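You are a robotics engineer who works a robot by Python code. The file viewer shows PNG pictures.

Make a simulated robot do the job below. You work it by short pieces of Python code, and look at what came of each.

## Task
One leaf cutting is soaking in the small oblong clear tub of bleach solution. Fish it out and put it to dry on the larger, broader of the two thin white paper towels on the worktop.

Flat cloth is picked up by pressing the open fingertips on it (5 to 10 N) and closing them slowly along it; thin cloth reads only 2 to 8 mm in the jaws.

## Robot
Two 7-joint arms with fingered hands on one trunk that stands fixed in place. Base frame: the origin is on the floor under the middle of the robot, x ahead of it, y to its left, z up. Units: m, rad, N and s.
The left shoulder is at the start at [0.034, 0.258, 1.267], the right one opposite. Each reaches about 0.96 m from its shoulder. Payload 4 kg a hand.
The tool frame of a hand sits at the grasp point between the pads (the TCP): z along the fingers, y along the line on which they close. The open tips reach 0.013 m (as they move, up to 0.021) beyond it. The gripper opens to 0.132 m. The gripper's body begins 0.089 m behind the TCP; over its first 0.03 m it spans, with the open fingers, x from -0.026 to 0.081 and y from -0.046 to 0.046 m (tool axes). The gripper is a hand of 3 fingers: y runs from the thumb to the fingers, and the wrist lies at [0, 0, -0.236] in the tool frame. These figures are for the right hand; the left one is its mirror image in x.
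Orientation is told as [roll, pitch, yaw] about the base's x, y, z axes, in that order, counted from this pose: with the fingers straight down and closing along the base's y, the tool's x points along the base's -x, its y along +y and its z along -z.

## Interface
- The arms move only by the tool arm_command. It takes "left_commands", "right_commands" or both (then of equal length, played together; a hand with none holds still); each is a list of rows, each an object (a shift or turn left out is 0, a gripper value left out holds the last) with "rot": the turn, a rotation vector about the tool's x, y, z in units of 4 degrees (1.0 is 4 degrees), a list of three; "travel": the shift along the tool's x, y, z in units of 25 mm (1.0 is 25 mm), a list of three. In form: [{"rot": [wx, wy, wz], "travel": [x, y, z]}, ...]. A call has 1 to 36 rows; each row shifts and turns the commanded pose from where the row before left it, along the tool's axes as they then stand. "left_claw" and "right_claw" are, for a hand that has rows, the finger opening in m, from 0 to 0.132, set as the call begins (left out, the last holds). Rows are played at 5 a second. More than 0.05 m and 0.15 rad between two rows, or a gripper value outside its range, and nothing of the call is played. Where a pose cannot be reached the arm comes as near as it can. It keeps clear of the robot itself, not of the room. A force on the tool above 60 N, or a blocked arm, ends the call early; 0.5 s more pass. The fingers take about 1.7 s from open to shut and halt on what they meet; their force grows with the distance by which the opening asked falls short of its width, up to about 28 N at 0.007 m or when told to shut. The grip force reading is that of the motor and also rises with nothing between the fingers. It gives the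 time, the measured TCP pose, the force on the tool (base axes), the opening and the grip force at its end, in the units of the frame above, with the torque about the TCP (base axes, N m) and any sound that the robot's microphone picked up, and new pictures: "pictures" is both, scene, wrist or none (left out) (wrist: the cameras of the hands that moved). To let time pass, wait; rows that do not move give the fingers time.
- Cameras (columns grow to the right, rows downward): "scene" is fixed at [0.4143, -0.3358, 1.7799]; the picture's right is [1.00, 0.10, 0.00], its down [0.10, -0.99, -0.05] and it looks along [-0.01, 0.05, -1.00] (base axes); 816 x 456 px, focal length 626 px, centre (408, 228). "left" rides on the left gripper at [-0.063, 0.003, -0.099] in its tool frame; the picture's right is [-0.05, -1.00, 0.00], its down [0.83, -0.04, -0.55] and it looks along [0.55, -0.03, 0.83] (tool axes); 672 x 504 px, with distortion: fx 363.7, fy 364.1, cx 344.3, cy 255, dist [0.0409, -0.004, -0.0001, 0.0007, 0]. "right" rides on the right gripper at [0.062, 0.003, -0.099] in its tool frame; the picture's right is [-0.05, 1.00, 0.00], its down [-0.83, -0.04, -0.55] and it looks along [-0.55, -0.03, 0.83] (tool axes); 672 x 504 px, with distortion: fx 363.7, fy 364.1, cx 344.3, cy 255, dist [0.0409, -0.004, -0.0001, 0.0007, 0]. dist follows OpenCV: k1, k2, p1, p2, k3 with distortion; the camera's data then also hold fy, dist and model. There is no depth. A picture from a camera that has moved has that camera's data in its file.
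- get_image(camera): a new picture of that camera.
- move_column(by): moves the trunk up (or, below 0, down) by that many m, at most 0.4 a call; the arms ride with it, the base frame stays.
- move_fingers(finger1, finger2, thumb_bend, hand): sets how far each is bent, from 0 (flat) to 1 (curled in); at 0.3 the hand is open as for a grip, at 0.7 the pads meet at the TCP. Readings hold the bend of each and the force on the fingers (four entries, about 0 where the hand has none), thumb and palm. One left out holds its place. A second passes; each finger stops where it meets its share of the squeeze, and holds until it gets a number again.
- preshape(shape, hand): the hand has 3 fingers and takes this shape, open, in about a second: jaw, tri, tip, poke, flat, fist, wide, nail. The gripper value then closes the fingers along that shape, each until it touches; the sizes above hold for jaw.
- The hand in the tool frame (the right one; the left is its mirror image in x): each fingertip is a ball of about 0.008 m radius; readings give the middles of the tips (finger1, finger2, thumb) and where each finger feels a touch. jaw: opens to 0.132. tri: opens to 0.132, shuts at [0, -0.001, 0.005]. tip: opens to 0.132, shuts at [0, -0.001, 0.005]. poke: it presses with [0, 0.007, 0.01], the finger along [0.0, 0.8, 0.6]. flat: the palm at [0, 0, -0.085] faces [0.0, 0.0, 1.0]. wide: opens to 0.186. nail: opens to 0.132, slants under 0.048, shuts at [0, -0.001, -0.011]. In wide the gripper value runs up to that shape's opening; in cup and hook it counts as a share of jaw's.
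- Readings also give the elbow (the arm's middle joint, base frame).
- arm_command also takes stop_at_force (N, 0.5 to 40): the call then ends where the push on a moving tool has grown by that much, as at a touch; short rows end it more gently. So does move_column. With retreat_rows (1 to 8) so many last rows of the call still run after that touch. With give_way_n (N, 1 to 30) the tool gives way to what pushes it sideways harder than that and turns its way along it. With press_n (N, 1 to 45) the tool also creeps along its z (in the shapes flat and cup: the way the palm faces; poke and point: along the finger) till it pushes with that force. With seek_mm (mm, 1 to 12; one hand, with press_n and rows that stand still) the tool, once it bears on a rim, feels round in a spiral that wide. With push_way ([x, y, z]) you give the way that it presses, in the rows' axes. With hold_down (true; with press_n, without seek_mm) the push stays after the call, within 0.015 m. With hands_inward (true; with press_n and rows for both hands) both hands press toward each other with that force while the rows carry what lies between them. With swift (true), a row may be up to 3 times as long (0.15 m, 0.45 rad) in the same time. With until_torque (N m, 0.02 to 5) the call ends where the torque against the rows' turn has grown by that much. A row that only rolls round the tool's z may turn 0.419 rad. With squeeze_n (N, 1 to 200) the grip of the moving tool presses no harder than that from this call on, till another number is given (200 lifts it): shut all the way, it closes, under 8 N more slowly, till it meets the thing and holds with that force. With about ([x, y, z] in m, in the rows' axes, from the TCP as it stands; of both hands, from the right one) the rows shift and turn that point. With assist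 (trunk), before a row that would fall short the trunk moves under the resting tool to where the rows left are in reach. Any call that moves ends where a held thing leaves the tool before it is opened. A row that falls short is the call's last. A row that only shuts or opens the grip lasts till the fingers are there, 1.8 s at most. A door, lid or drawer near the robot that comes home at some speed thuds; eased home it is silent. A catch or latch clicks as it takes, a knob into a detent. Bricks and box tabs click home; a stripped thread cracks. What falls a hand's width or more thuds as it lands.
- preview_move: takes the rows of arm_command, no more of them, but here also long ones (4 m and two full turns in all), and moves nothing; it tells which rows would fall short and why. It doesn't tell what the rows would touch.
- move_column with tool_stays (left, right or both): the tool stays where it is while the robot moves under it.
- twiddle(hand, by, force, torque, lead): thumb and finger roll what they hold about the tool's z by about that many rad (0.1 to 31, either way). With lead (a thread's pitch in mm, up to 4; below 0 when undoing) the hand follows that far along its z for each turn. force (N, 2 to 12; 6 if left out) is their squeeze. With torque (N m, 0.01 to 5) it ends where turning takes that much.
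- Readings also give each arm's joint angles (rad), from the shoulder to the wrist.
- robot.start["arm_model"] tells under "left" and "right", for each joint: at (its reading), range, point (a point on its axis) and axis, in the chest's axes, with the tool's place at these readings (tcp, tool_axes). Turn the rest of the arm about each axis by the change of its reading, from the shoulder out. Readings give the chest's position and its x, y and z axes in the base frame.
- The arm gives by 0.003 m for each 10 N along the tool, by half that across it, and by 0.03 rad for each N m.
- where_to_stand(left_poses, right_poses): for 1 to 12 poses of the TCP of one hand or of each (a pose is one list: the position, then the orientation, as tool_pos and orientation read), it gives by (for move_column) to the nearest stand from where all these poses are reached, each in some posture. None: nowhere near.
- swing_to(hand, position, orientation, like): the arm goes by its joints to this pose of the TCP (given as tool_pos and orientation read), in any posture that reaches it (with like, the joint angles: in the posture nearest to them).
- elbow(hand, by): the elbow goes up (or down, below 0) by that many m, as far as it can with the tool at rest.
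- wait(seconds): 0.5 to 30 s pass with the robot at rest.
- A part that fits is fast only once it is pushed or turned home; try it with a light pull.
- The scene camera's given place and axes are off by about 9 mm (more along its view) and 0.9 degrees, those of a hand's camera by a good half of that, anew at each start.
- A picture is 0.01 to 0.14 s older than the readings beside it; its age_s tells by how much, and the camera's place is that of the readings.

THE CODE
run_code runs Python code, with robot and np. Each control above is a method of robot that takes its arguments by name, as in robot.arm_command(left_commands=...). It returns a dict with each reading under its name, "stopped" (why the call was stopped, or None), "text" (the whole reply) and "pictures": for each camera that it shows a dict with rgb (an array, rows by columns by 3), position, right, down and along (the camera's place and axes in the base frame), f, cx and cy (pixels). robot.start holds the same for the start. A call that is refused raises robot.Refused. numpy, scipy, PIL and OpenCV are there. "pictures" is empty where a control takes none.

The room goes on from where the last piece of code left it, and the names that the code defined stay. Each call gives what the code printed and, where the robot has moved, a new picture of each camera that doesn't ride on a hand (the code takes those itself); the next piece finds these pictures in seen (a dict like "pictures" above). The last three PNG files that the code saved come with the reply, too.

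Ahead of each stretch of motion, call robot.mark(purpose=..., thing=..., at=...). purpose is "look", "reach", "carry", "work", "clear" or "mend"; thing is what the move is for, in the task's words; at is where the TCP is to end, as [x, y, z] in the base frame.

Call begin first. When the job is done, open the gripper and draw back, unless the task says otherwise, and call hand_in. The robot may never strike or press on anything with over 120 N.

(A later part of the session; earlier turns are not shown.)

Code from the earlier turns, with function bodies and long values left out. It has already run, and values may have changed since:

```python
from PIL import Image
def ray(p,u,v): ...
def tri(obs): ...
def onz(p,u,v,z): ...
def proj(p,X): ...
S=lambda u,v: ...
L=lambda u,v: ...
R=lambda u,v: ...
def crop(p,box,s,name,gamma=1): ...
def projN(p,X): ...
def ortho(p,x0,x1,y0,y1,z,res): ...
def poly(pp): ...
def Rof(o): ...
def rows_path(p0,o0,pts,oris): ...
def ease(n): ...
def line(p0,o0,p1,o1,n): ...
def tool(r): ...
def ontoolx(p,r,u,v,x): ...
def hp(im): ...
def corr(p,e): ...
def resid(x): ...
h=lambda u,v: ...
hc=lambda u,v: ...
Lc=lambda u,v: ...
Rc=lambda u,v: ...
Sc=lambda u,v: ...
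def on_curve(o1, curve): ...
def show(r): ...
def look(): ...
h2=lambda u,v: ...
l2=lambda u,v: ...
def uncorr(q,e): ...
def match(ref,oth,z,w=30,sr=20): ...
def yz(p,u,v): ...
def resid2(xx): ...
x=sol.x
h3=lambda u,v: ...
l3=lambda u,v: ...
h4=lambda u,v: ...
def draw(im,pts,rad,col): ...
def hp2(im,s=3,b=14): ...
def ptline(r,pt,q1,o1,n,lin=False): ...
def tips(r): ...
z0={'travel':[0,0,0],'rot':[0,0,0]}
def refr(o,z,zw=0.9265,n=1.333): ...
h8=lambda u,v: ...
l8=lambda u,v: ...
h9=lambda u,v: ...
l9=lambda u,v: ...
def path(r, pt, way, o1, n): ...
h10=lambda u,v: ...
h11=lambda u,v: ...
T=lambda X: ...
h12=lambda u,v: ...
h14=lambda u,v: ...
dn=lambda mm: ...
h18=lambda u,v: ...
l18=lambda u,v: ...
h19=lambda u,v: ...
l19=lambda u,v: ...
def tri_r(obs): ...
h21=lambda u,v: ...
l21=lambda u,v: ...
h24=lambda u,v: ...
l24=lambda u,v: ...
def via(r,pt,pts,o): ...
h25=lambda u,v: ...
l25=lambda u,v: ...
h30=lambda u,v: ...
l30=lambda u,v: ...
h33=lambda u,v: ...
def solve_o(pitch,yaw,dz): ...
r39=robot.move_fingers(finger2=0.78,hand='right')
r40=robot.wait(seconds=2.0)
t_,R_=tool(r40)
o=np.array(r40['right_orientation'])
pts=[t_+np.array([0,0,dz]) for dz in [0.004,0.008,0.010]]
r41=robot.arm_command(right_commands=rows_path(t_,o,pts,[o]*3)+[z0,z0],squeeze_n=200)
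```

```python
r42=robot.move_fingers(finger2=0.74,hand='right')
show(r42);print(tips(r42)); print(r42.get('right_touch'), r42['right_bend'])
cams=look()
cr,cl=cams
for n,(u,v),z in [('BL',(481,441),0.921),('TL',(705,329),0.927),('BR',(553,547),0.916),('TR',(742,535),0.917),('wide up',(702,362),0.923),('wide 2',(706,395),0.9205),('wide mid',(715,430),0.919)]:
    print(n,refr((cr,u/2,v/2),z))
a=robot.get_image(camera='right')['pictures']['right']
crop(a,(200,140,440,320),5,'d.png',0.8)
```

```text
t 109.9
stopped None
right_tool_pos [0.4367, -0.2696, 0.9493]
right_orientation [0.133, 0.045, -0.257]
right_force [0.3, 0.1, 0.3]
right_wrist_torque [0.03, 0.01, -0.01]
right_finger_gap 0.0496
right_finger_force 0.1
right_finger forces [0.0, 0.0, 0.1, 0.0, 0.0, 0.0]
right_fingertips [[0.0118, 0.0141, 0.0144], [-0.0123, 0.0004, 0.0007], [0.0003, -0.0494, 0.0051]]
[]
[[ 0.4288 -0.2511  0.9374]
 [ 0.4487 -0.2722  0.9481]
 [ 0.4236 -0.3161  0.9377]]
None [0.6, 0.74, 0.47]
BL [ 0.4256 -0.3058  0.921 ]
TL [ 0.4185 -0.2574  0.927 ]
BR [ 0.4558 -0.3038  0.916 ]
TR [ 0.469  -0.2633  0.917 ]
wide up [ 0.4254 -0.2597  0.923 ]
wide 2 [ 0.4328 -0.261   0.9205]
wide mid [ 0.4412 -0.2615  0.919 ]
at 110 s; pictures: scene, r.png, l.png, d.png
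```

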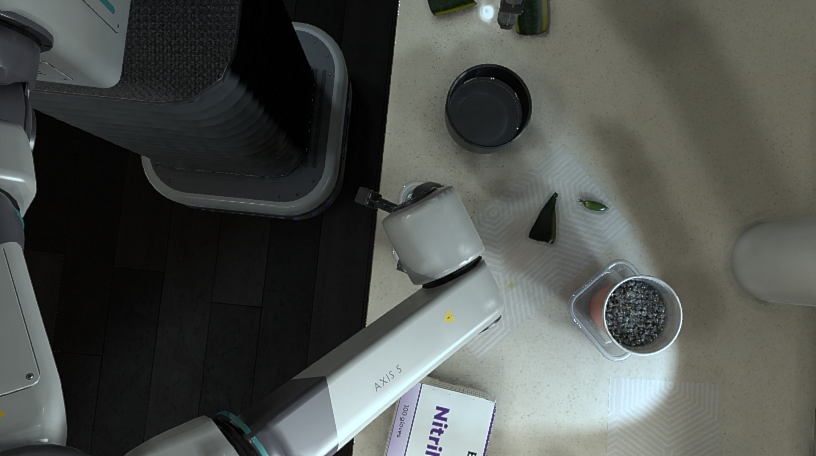

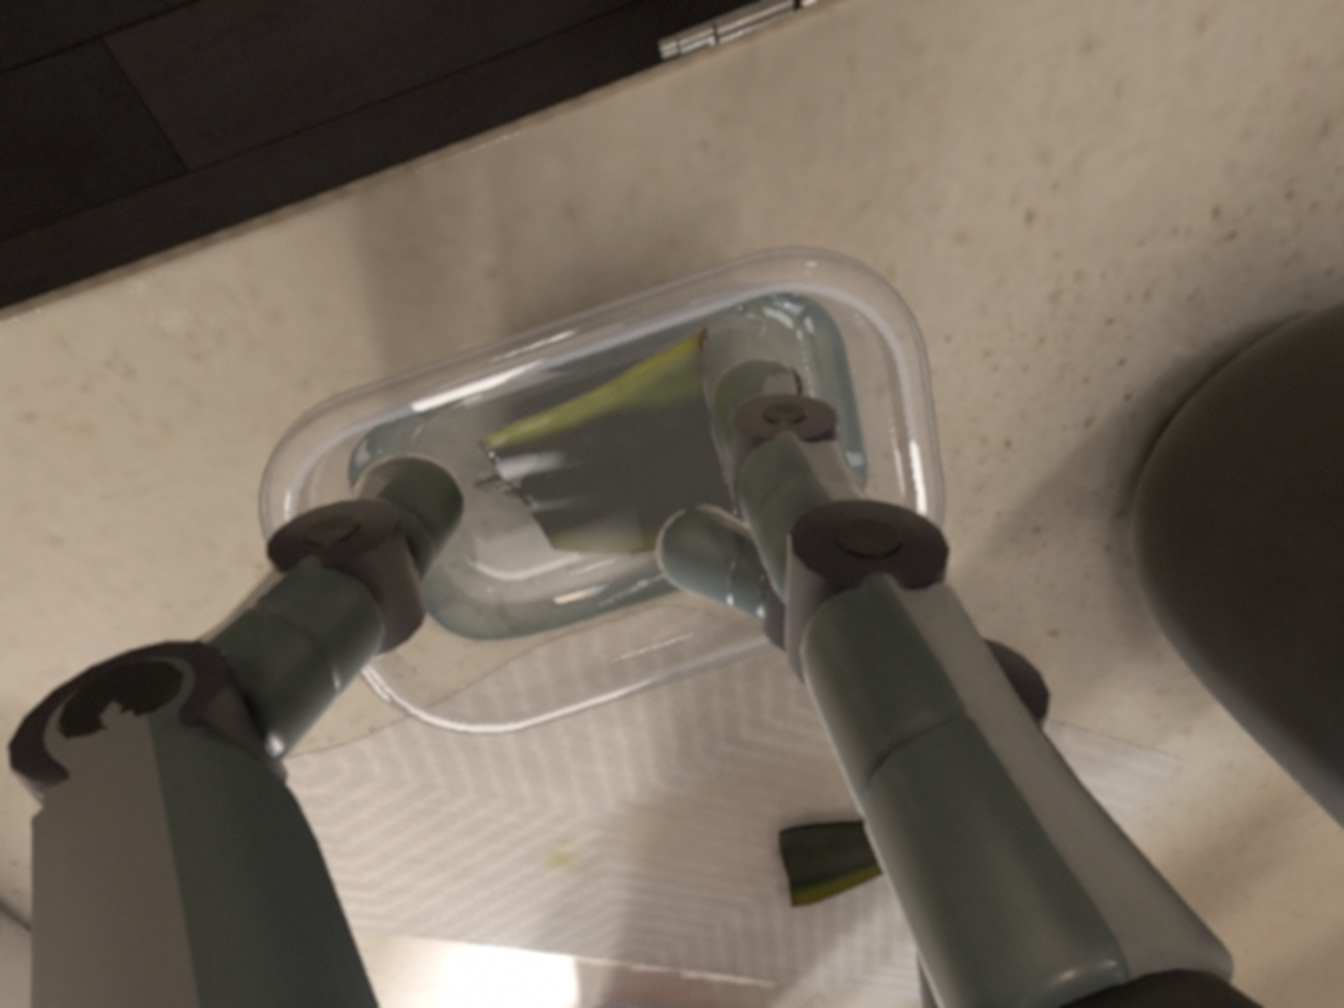

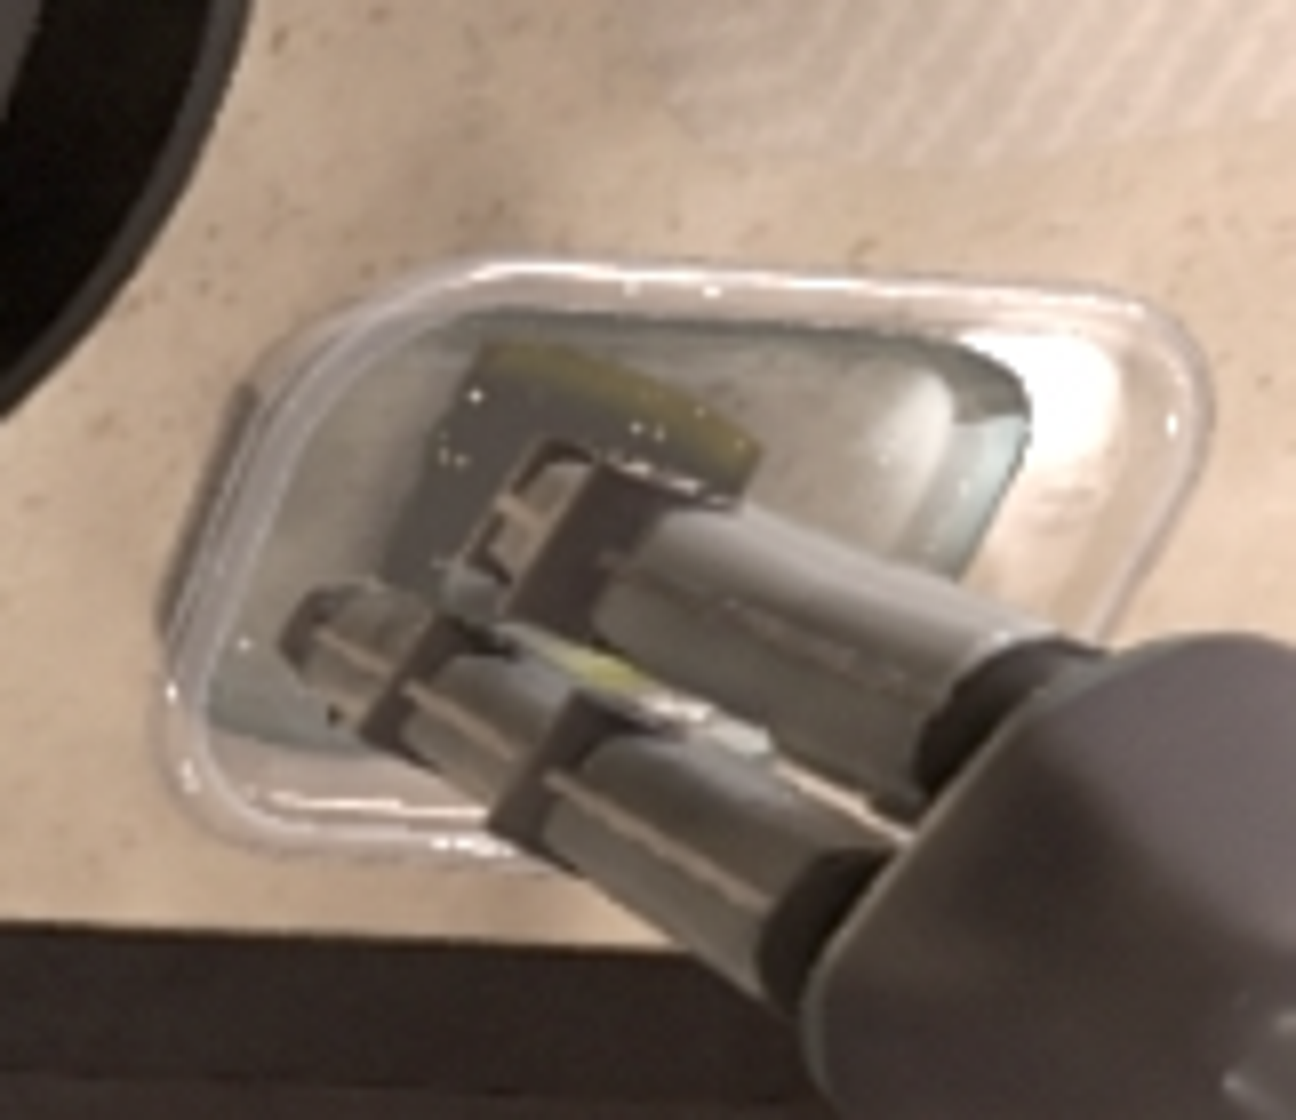

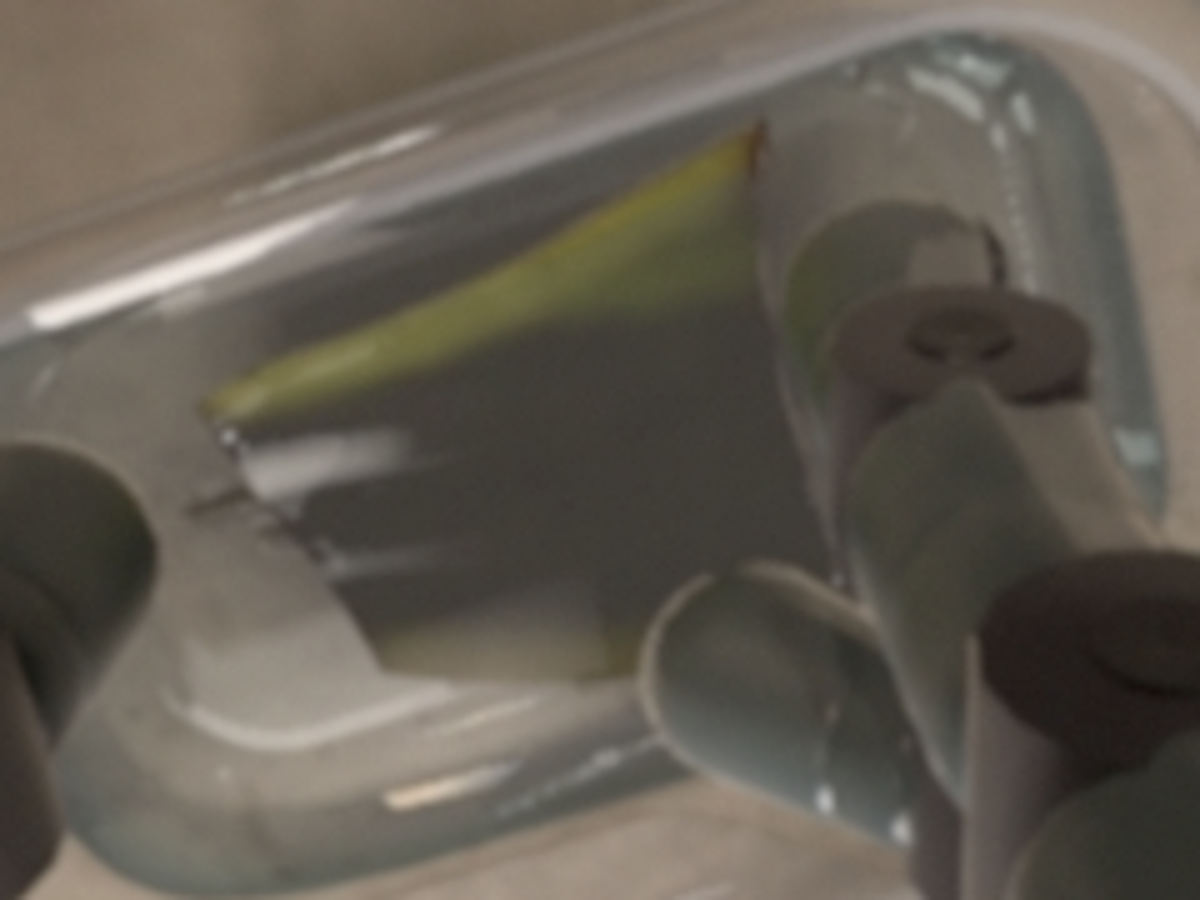

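```python
TH=np.array([0.0002,-0.0494,0.0045])
oH=solve_o(np.radians(2.5),np.radians(-15),0.0014)
q=np.array([0.4255,-0.3145,0.9240])
tcp=q-Rof(oH)@TH
print(np.degrees(oH),tcp,[tcp+Rof(oH)@np.array(f) for f in r42['right_fingertips']])
robot.mark(purpose='reach',thing='leaf cutting',at=tcp.tolist())
rows=ptline(r42,TH,q+[0,0,0.0025],oH,5)
r43=robot.arm_command(right_commands=rows,stop_at_force=4,squeeze_n=2)
show(r43);print(tips(r43)); print(r43.get('right_touch'), r43['right_bend'])
cams=look()
a=robot.get_image(camera='right')['pictures']['right']
crop(a,(170,150,410,330),5,'d.png',0.8)
```

```text
[  7.1603   2.5    -15.    ] [ 0.4387 -0.2679  0.9346] [array([ 0.4309, -0.2494,  0.9226]), array([ 0.4506, -0.2706,  0.9334]), array([ 0.4254, -0.3144,  0.9234])]
t 111.2
stopped None
right_tool_pos [0.4415, -0.2675, 0.9385]
right_orientation [0.124, 0.043, -0.267]
right_force [-0.4, -0.9, -0.3]
right_wrist_torque [0.01, 0.0, 0.0]
right_finger_gap 0.0496
right_finger_force 0.1
right_finger forces [0.0, 0.0, 0.1, 0.1, 0.1, 0.1]
right_fingertips [[0.0118, 0.0141, 0.0144], [-0.0123, 0.0004, 0.0007], [0.0003, -0.0494, 0.0051]]
["right joints allow a turn about the tool's z of: [0.873, -5.411]"]
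[[ 0.4338 -0.249   0.9265]
 [ 0.4535 -0.2703  0.9373]
 [ 0.428  -0.314   0.9274]]
None [0.6, 0.74, 0.47]
at 111 s; pictures: scene, r.png, l.png, d.png
```

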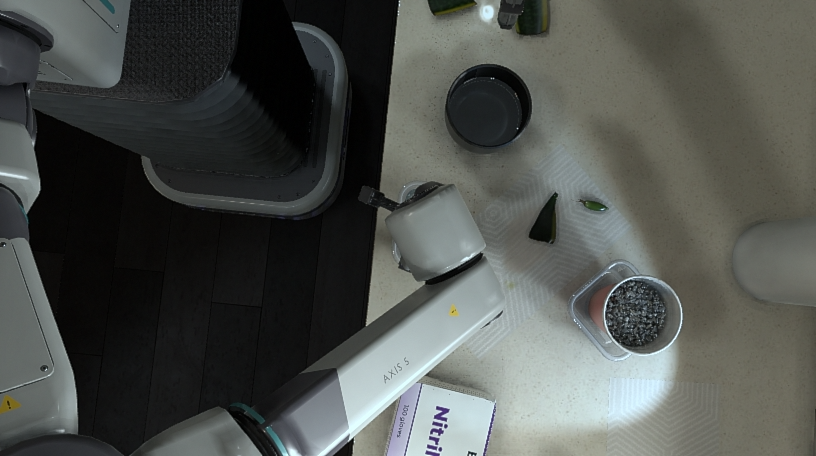

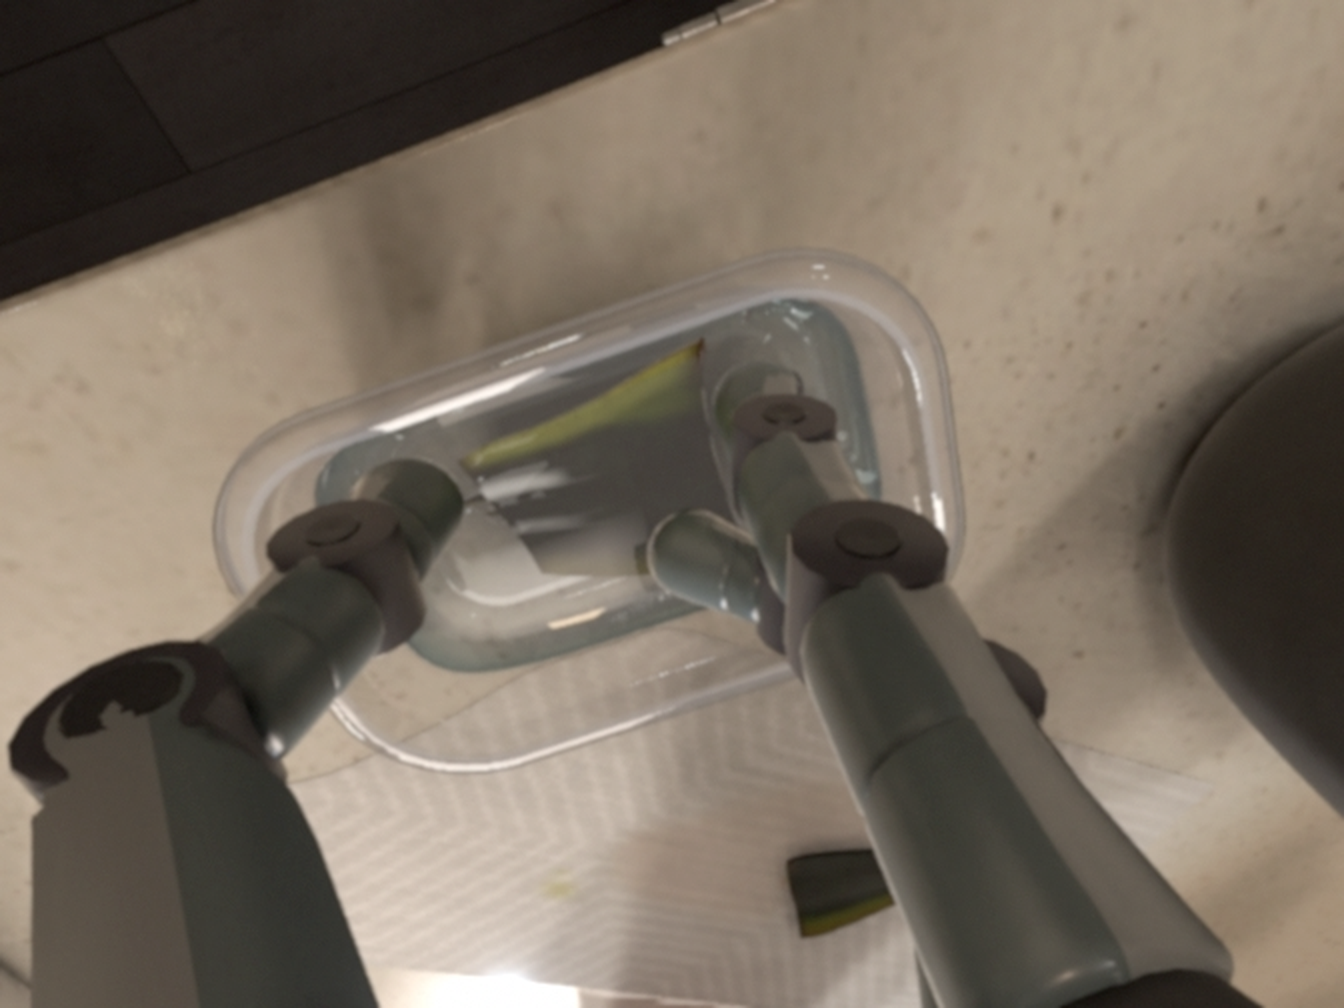

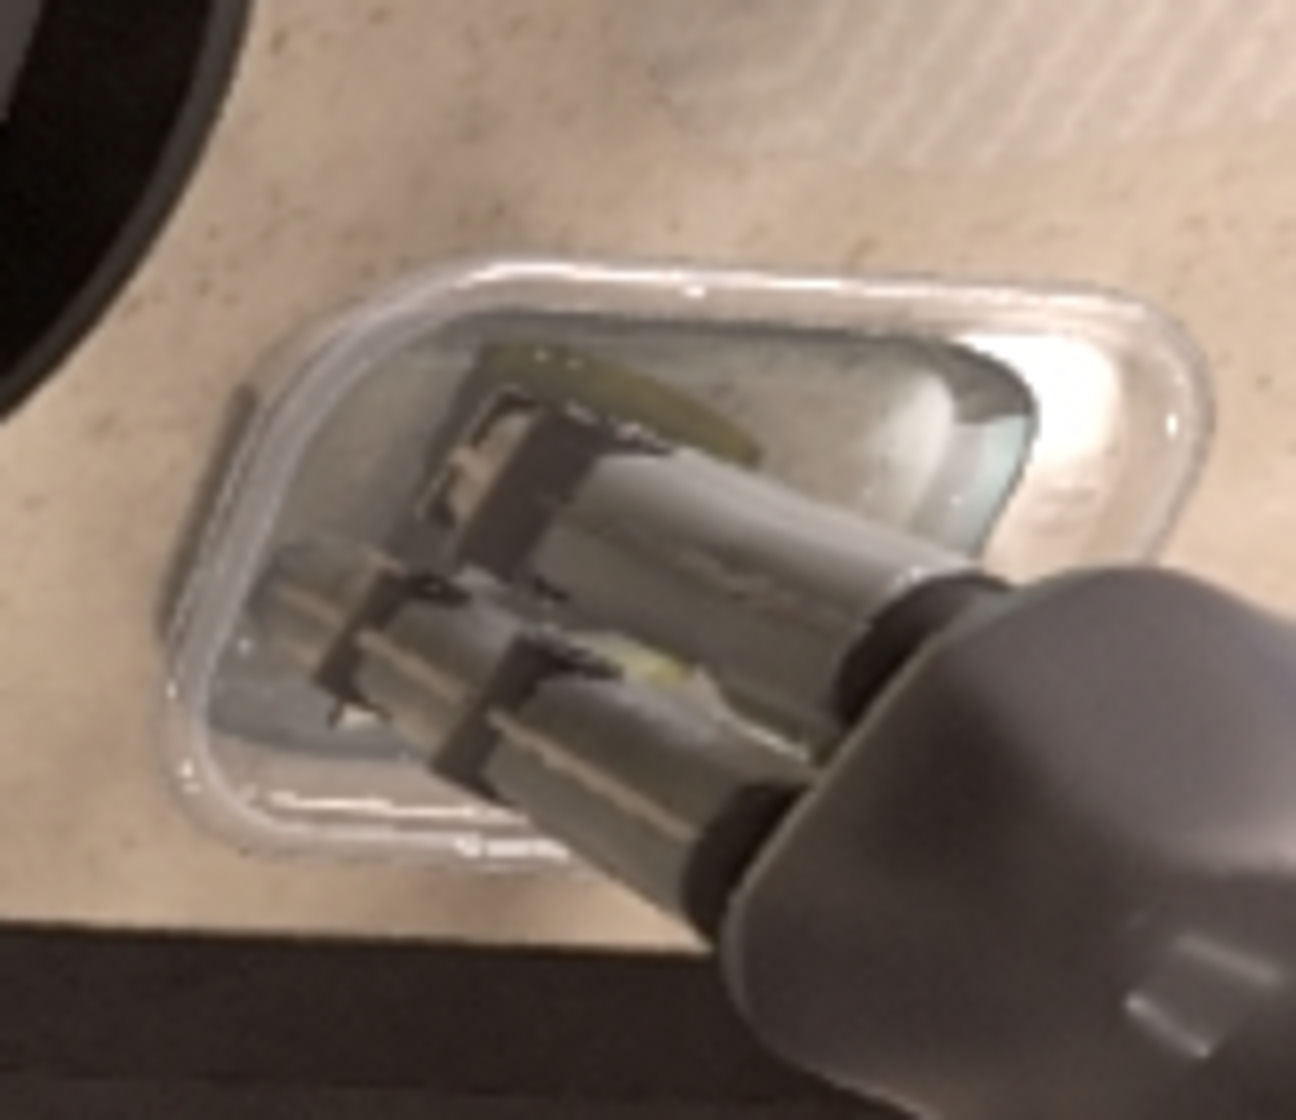

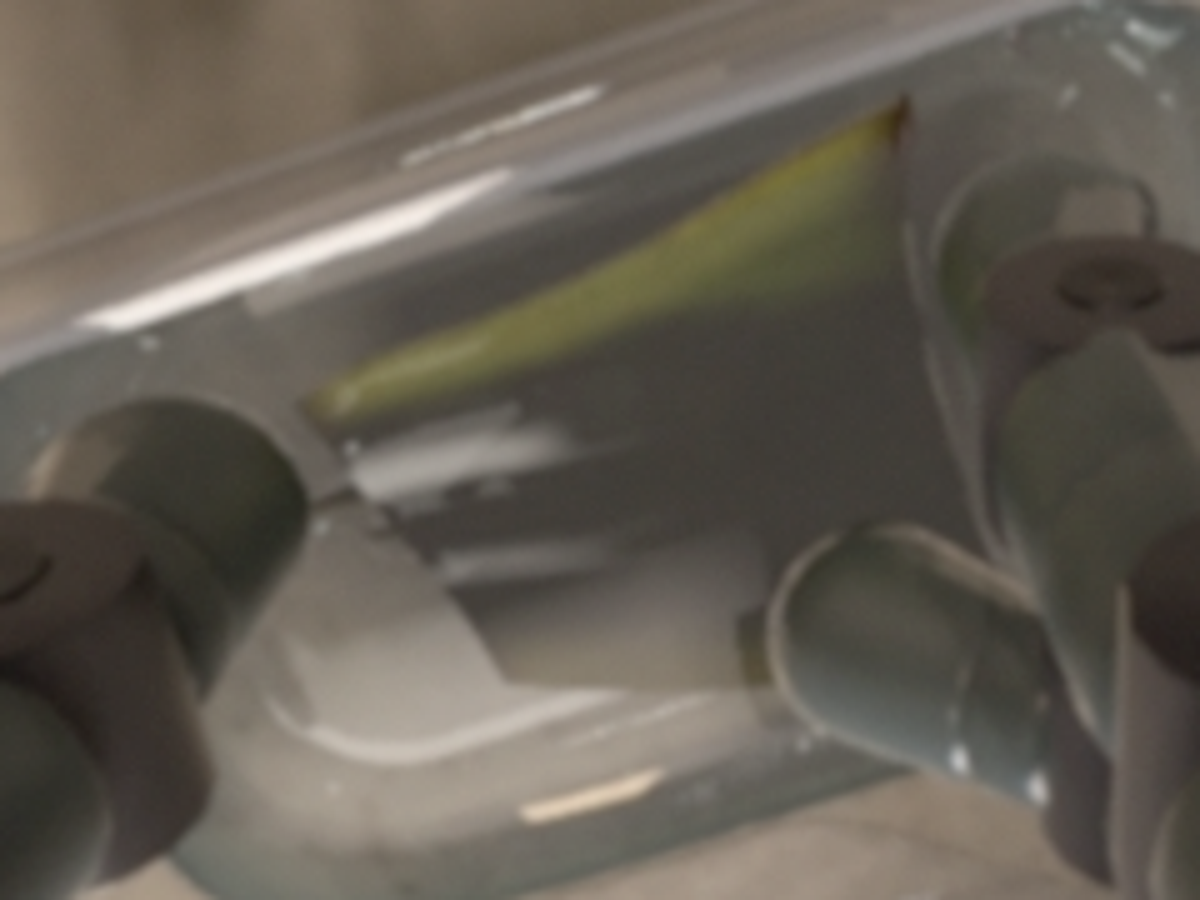

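```python
t_,R_=tool(r43);o=np.array(r43['right_orientation'])
d=np.array([-0.0021,0.0003,-0.0034])
pts=[t_+d*np.array(k) for k in [(0.6,0.3,0.4),(1,0.7,0.8),(1,1,1)]]
r44=robot.arm_command(right_commands=rows_path(t_,o,pts,[o]*3)+[z0],stop_at_force=4)
show(r44);print(tips(r44)); print(r44.get('right_touch'), r44['right_bend'])
cams=look()
a=robot.get_image(camera='right')['pictures']['right']
crop(a,(170,150,410,330),5,'d.png',0.8)
```

```text
t 112.4
stopped None
right_tool_pos [0.439, -0.2677, 0.9341]
right_orientation [0.123, 0.045, -0.267]
right_force [-0.3, 0.0, -0.7]
right_wrist_torque [0.01, -0.03, 0.0]
right_finger_gap 0.0496
right_finger_force 0.1
right_finger forces [0.0, 0.1, 0.0, 0.0, 0.0, 0.1]
right_fingertips [[0.0118, 0.0141, 0.0144], [-0.0123, 0.0004, 0.0007], [0.0003, -0.0494, 0.0051]]
["right joints allow a turn about the tool's z of: [0.873, -5.411]"]
[[ 0.4312 -0.2492  0.9221]
 [ 0.451  -0.2705  0.9329]
 [ 0.4255 -0.3142  0.923 ]]
None [0.6, 0.74, 0.47]
at 112 s; pictures: scene, r.png, l.png, d.png
```

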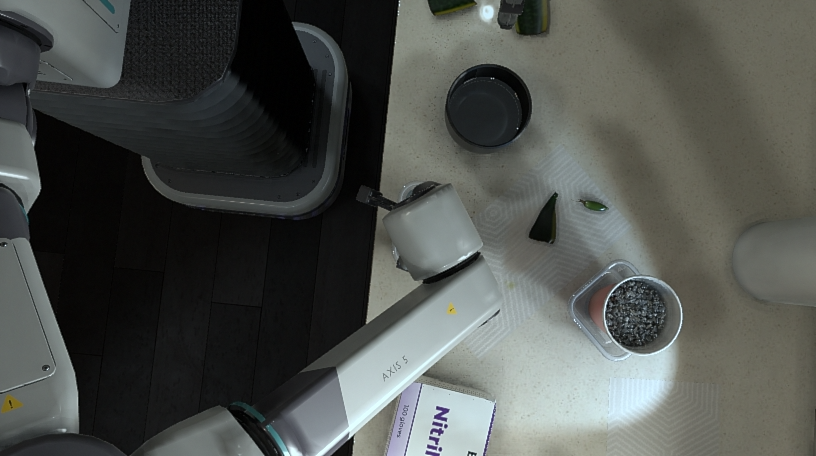

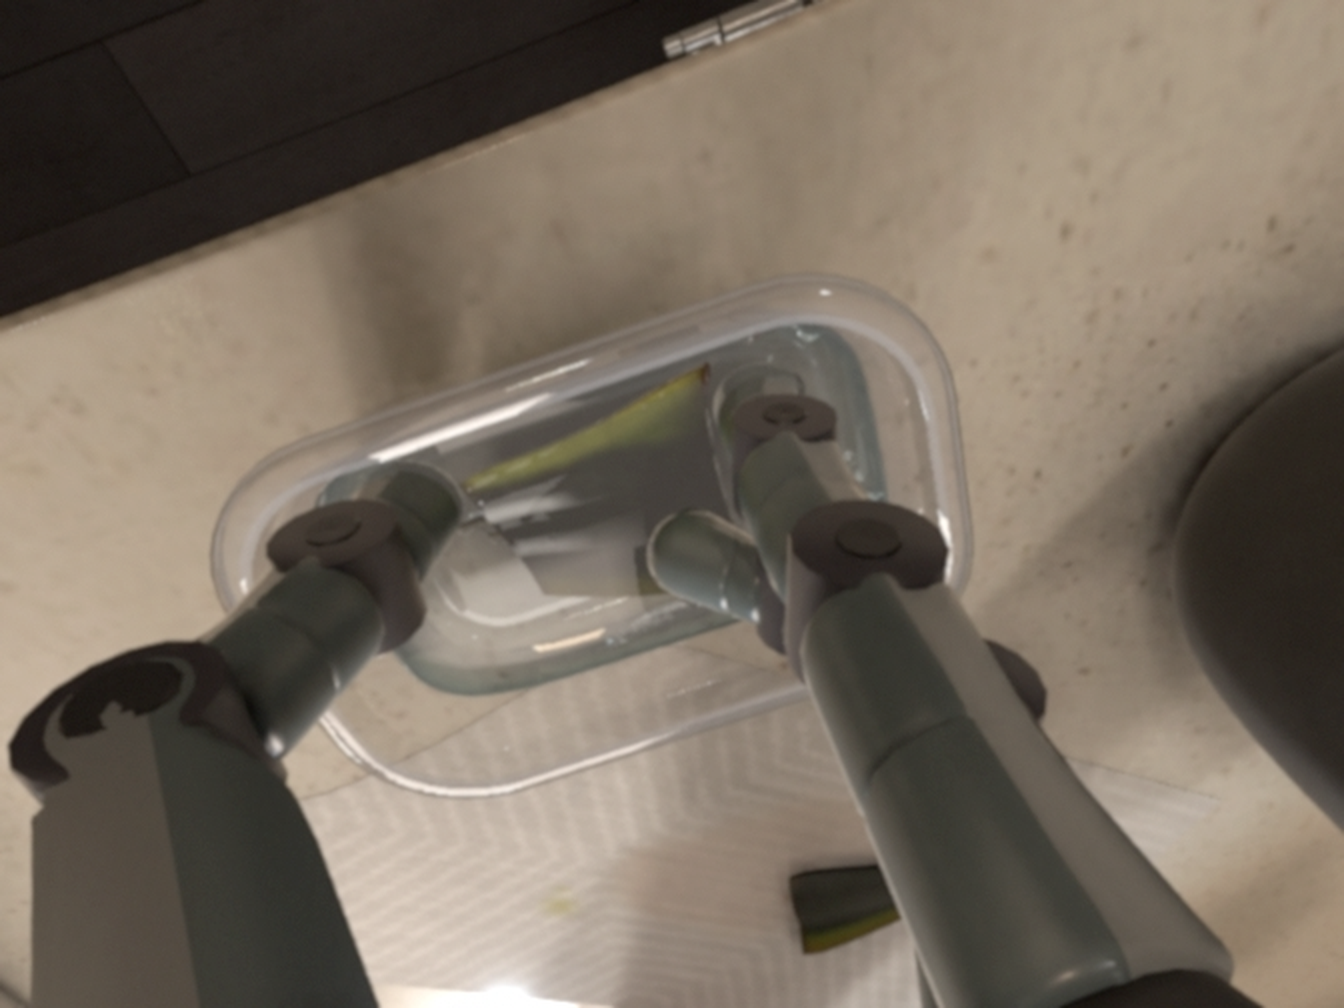

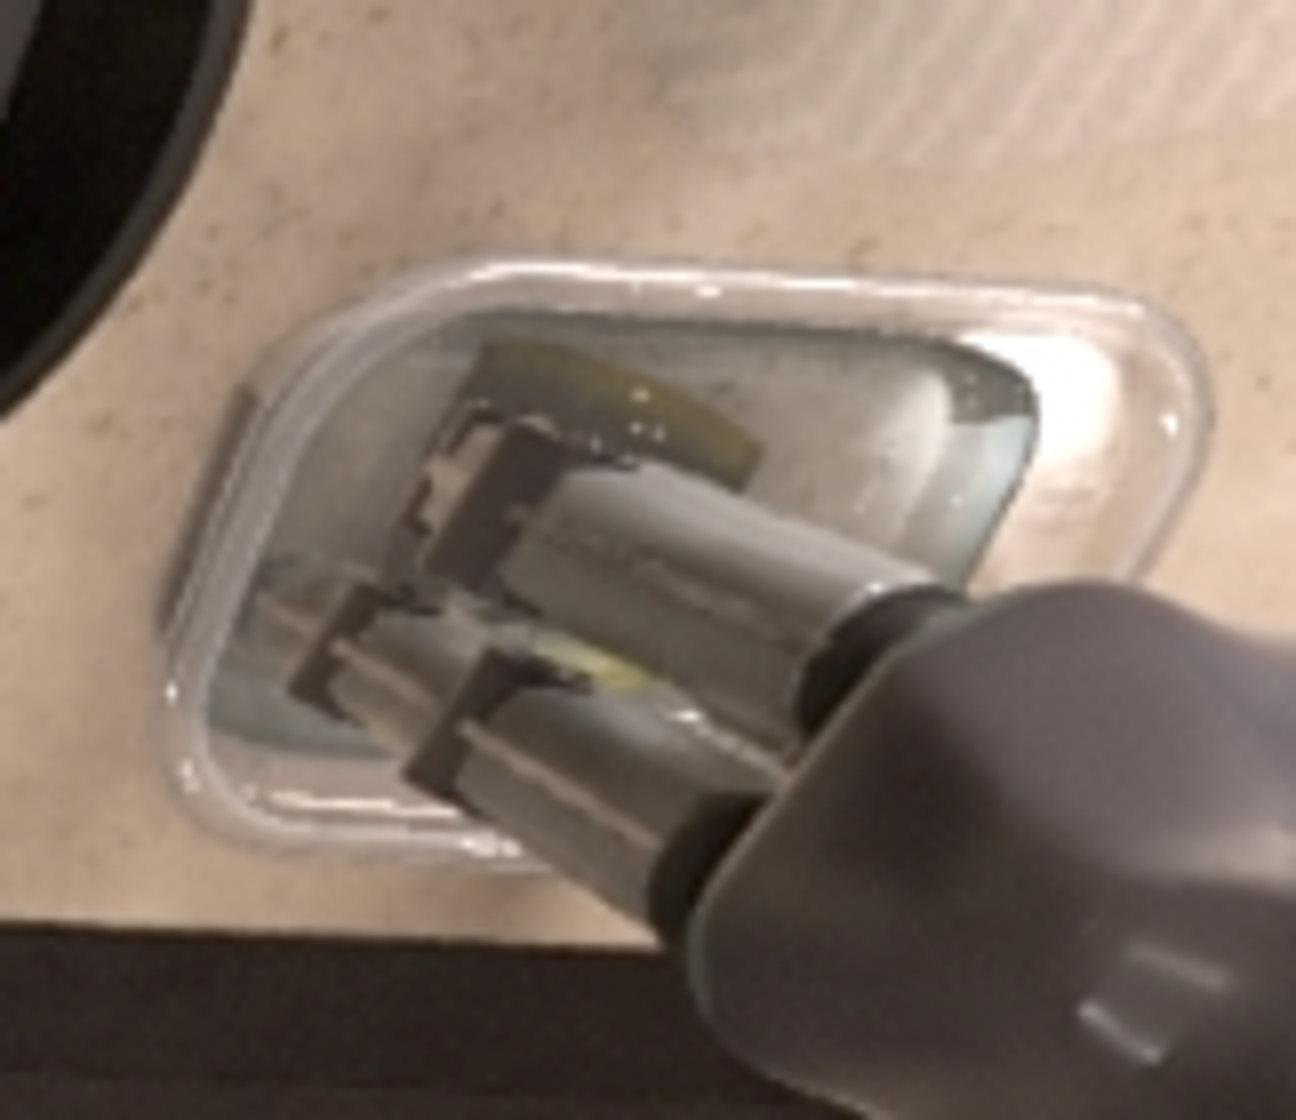

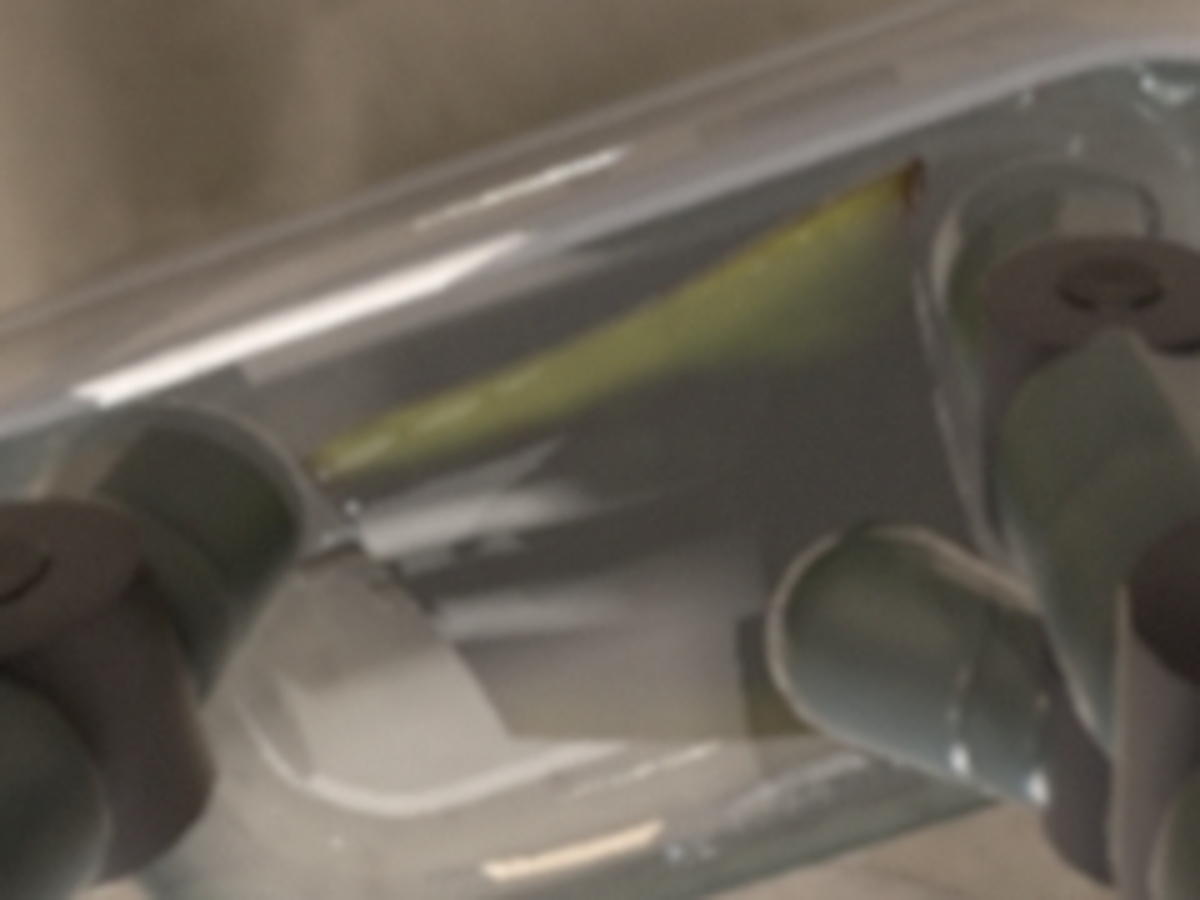

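```python
def ang(r):
    T=r.get('right_touch'); f=np.array(r['right_fingertips'])
    if not T or T[0] is None or T[2] is None: return None
    c1=np.array(T[0]);ct=np.array(T[2]);L=(c1-ct)/np.linalg.norm(c1-ct)
    n1=c1-f[0];nt=ct-f[2]
    return [round(float(np.degrees(np.arccos(nt@L/np.linalg.norm(nt)))),1),round(float(np.degrees(np.arccos(-n1@L/np.linalg.norm(n1)))),1)],np.round(nt,4),np.round(n1,4)
def brief(r): print(r['t'],r['stopped'],r['right_tool_pos'],r['right_finger forces'],r['right_fingertips'],r.get('right_touch'),ang(r))
r45=robot.move_fingers(thumb_bend=0.525,hand='right');brief(r45)
for i in range(8):
    ff=r45['right_finger forces']
    if ff[0]>0.6 and ff[4]>0.6: break
    r45=robot.wait(seconds=0.5);brief(r45)
A=ang(r45)
if A and max(A[0])<33:
    t_,R_=tool(r45);o=np.array(r45['right_orientation'])
    robot.mark(purpose='carry',thing='leaf cutting',at=[0.545,-0.335,0.932])
    pts=[t_+np.array([0.1*dz,0,dz]) for dz in [0.002,0.006,0.011,0.016,0.019]]
    r46=robot.arm_command(right_commands=rows_path(t_,o,pts,[o]*len(pts)),pictures='wrist');brief(r46)
    a=r46['pictures']['right']
else:
    a=robot.get_image(camera='right')['pictures']['right']
crop(a,(130,110,450,350),4,'d.png',0.8)
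```

```text
113.7 None [0.4391, -0.2677, 0.9342] [1.7, 0.0, 0.1, 0.0, 1.7, 0.0] [[0.0119, 0.0156, 0.0154], [-0.0123, 0.0004, 0.0007], [0.0014, -0.0416, 0.0044]] [[0.0118, 0.0099, 0.015], None, [0.0022, -0.0348, 0.006]] ([5.7, 13.1], array([0.0008, 0.0068, 0.0016]), array([-0.0001, -0.0057, -0.0004]))
115.2 None [0.4396, -0.2675, 0.9518] [1.3, 0.1, 0.1, 0.0, 1.2, 0.0] [[0.0119, 0.0156, 0.0154], [-0.0123, 0.0004, 0.0007], [0.0004, -0.0389, 0.0039]] [[0.0108, 0.0113, 0.0154], None, [0.0025, -0.0331, 0.0061]] ([12.0, 12.2], array([0.0021, 0.0058, 0.0022]), array([-0.0011, -0.0043,  0.    ]))
at 115 s; pictures: scene, d.png
```

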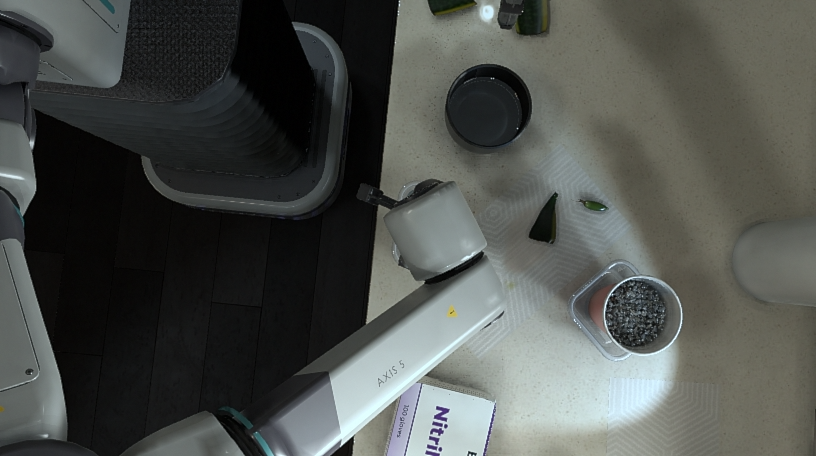

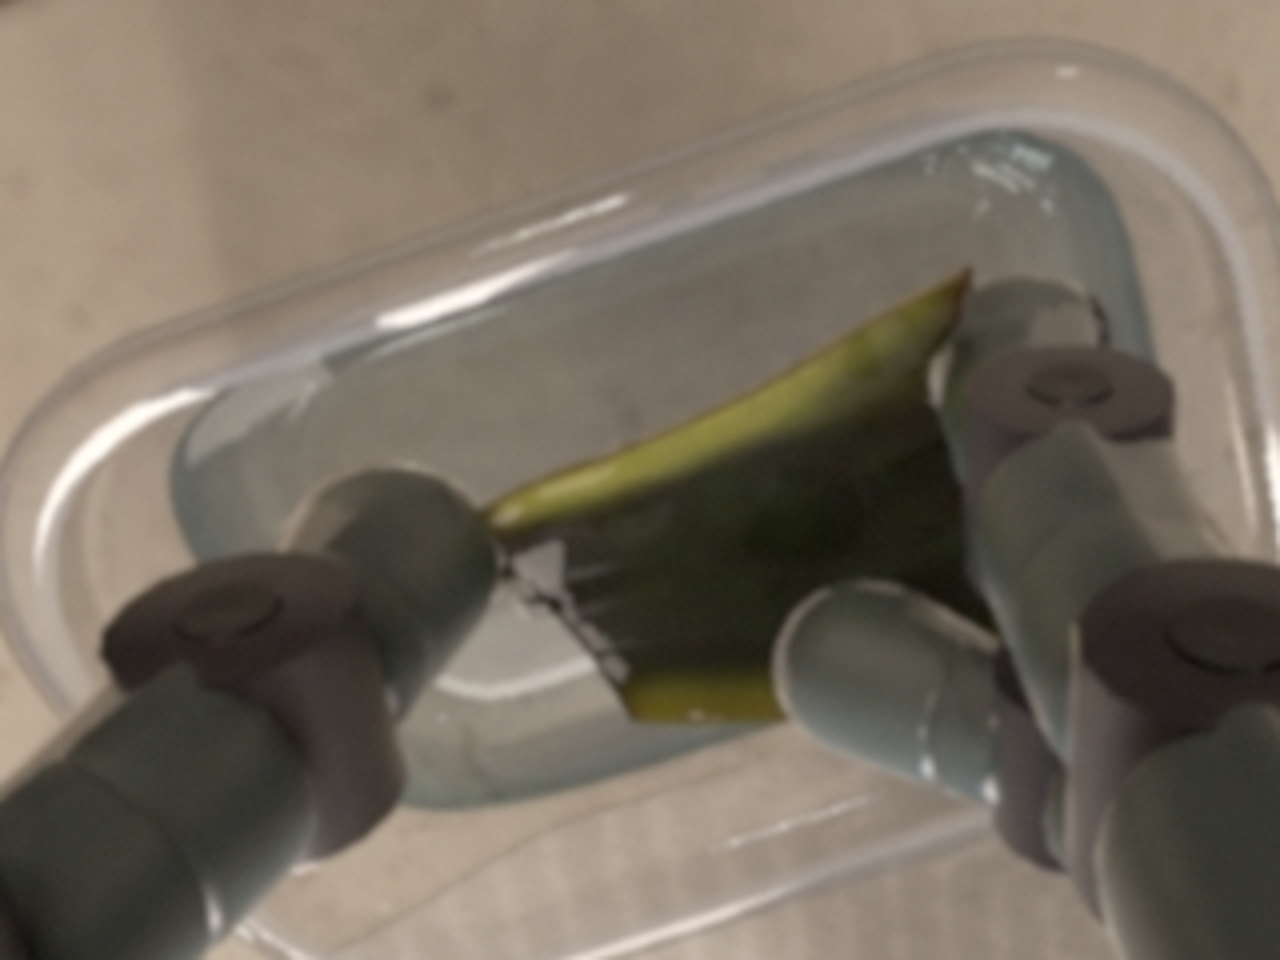

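```python
t_,R_=tool(r46);o=np.array(r46['right_orientation'])
robot.mark(purpose='carry',thing='leaf cutting',at=[0.5445,-0.332,0.933])
W=[(0.4398,-0.2676,0.957),(0.4403,-0.268,0.966),(0.4425,-0.269,0.976),(0.449,-0.273,0.983),(0.461,-0.280,0.987),(0.477,-0.290,0.988),(0.495,-0.301,0.987),(0.512,-0.312,0.983),(0.526,-0.321,0.976),(0.536,-0.327,0.967),(0.542,-0.3305,0.957),(0.5445,-0.332,0.948),(0.5445,-0.332,0.941),(0.5445,-0.332,0.9365),(0.5445,-0.332,0.934)]
r47=robot.arm_command(right_commands=rows_path(t_,o,[np.array(w) for w in W],[o]*len(W)),pictures='wrist');brief(r47);print(r47['right_force'])
a=r47['pictures']['right']
Image.fromarray((255*(a['rgb']/255.)**0.8).astype(np.uint8)).resize((1344,1008),Image.LANCZOS).save('r.png')
```

```text
118.6 None [0.5448, -0.3317, 0.9348] [1.3, 0.0, 0.0, 0.0, 1.4, 0.0] [[0.0119, 0.0156, 0.0154], [-0.0123, 0.0004, 0.0007], [0.0004, -0.0389, 0.0039]] [[0.0111, 0.0103, 0.015], None, [0.002, -0.0326, 0.0062]] ([8.4, 7.8], array([0.0016, 0.0063, 0.0023]), array([-0.0008, -0.0053, -0.0004]))
[0.1, -0.7, -1.0]
at 119 s; pictures: scene, r.png
```

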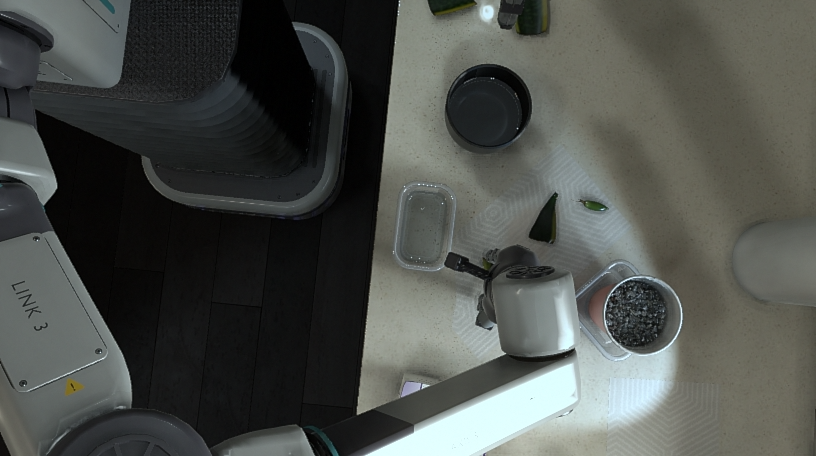

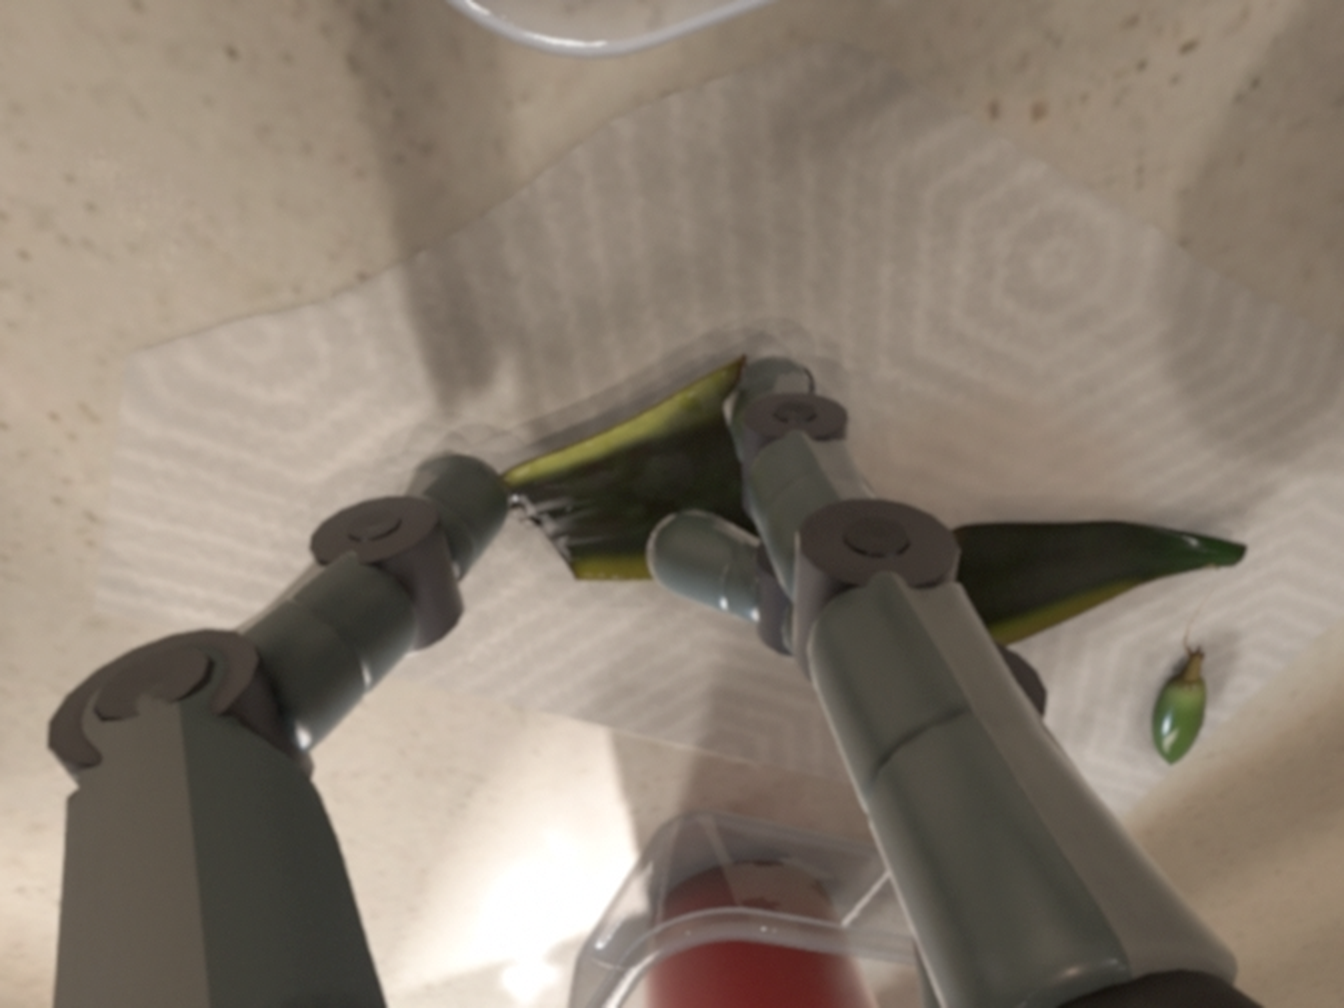

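```python
P=robot.start['pictures'];print(P.keys())
def ortho(p,name,x0=0.35,x1=1.05,y0=-1.0,y1=0.1,s=1100):
    xs=np.arange(x0,x1,1/s);ys=np.arange(y1,y0,-1/s)
    X,Y=np.meshgrid(xs,ys);Q=np.stack([X,Y,np.full_like(X,0.91)],-1)-p['position']
    zc=Q@p['along'];u=Q@p['right']/zc;v=Q@p['down']/zc
    if p.get('dist') is not None:
        k1,k2,p1,p2,k3=p['dist'];r2=u*u+v*v;sc=1+k1*r2+k2*r2*r2;u=u*sc;v=v*sc
        bad=(r2>2)|(zc<0)
    else: bad=zc<0
    U=(p['cx']+p['f']*u).astype(np.float32);V=(p['cy']+p.get('fy',p['f'])*v).astype(np.float32);U[bad]=-9
    import cv2
    im=cv2.remap(p['rgb'],U,V,cv2.INTER_CUBIC)
    return im
ims=[ortho(corr(P['scene'],x[0:6]),'s'),ortho(corr(P['right'],x[12:18]),'r')]
Image.fromarray(np.hstack(ims)).save('o.png')
Image.fromarray(P['right']['rgb']).resize((1344,1008),Image.LANCZOS).save('sr.png')
Image.fromarray(P['left']['rgb']).resize((1344,1008),Image.LANCZOS).save('sl.png')
```

```text
dict_keys(['scene', 'right', 'left'])
at 119 s; pictures: o.png, sr.png, sl.png
```

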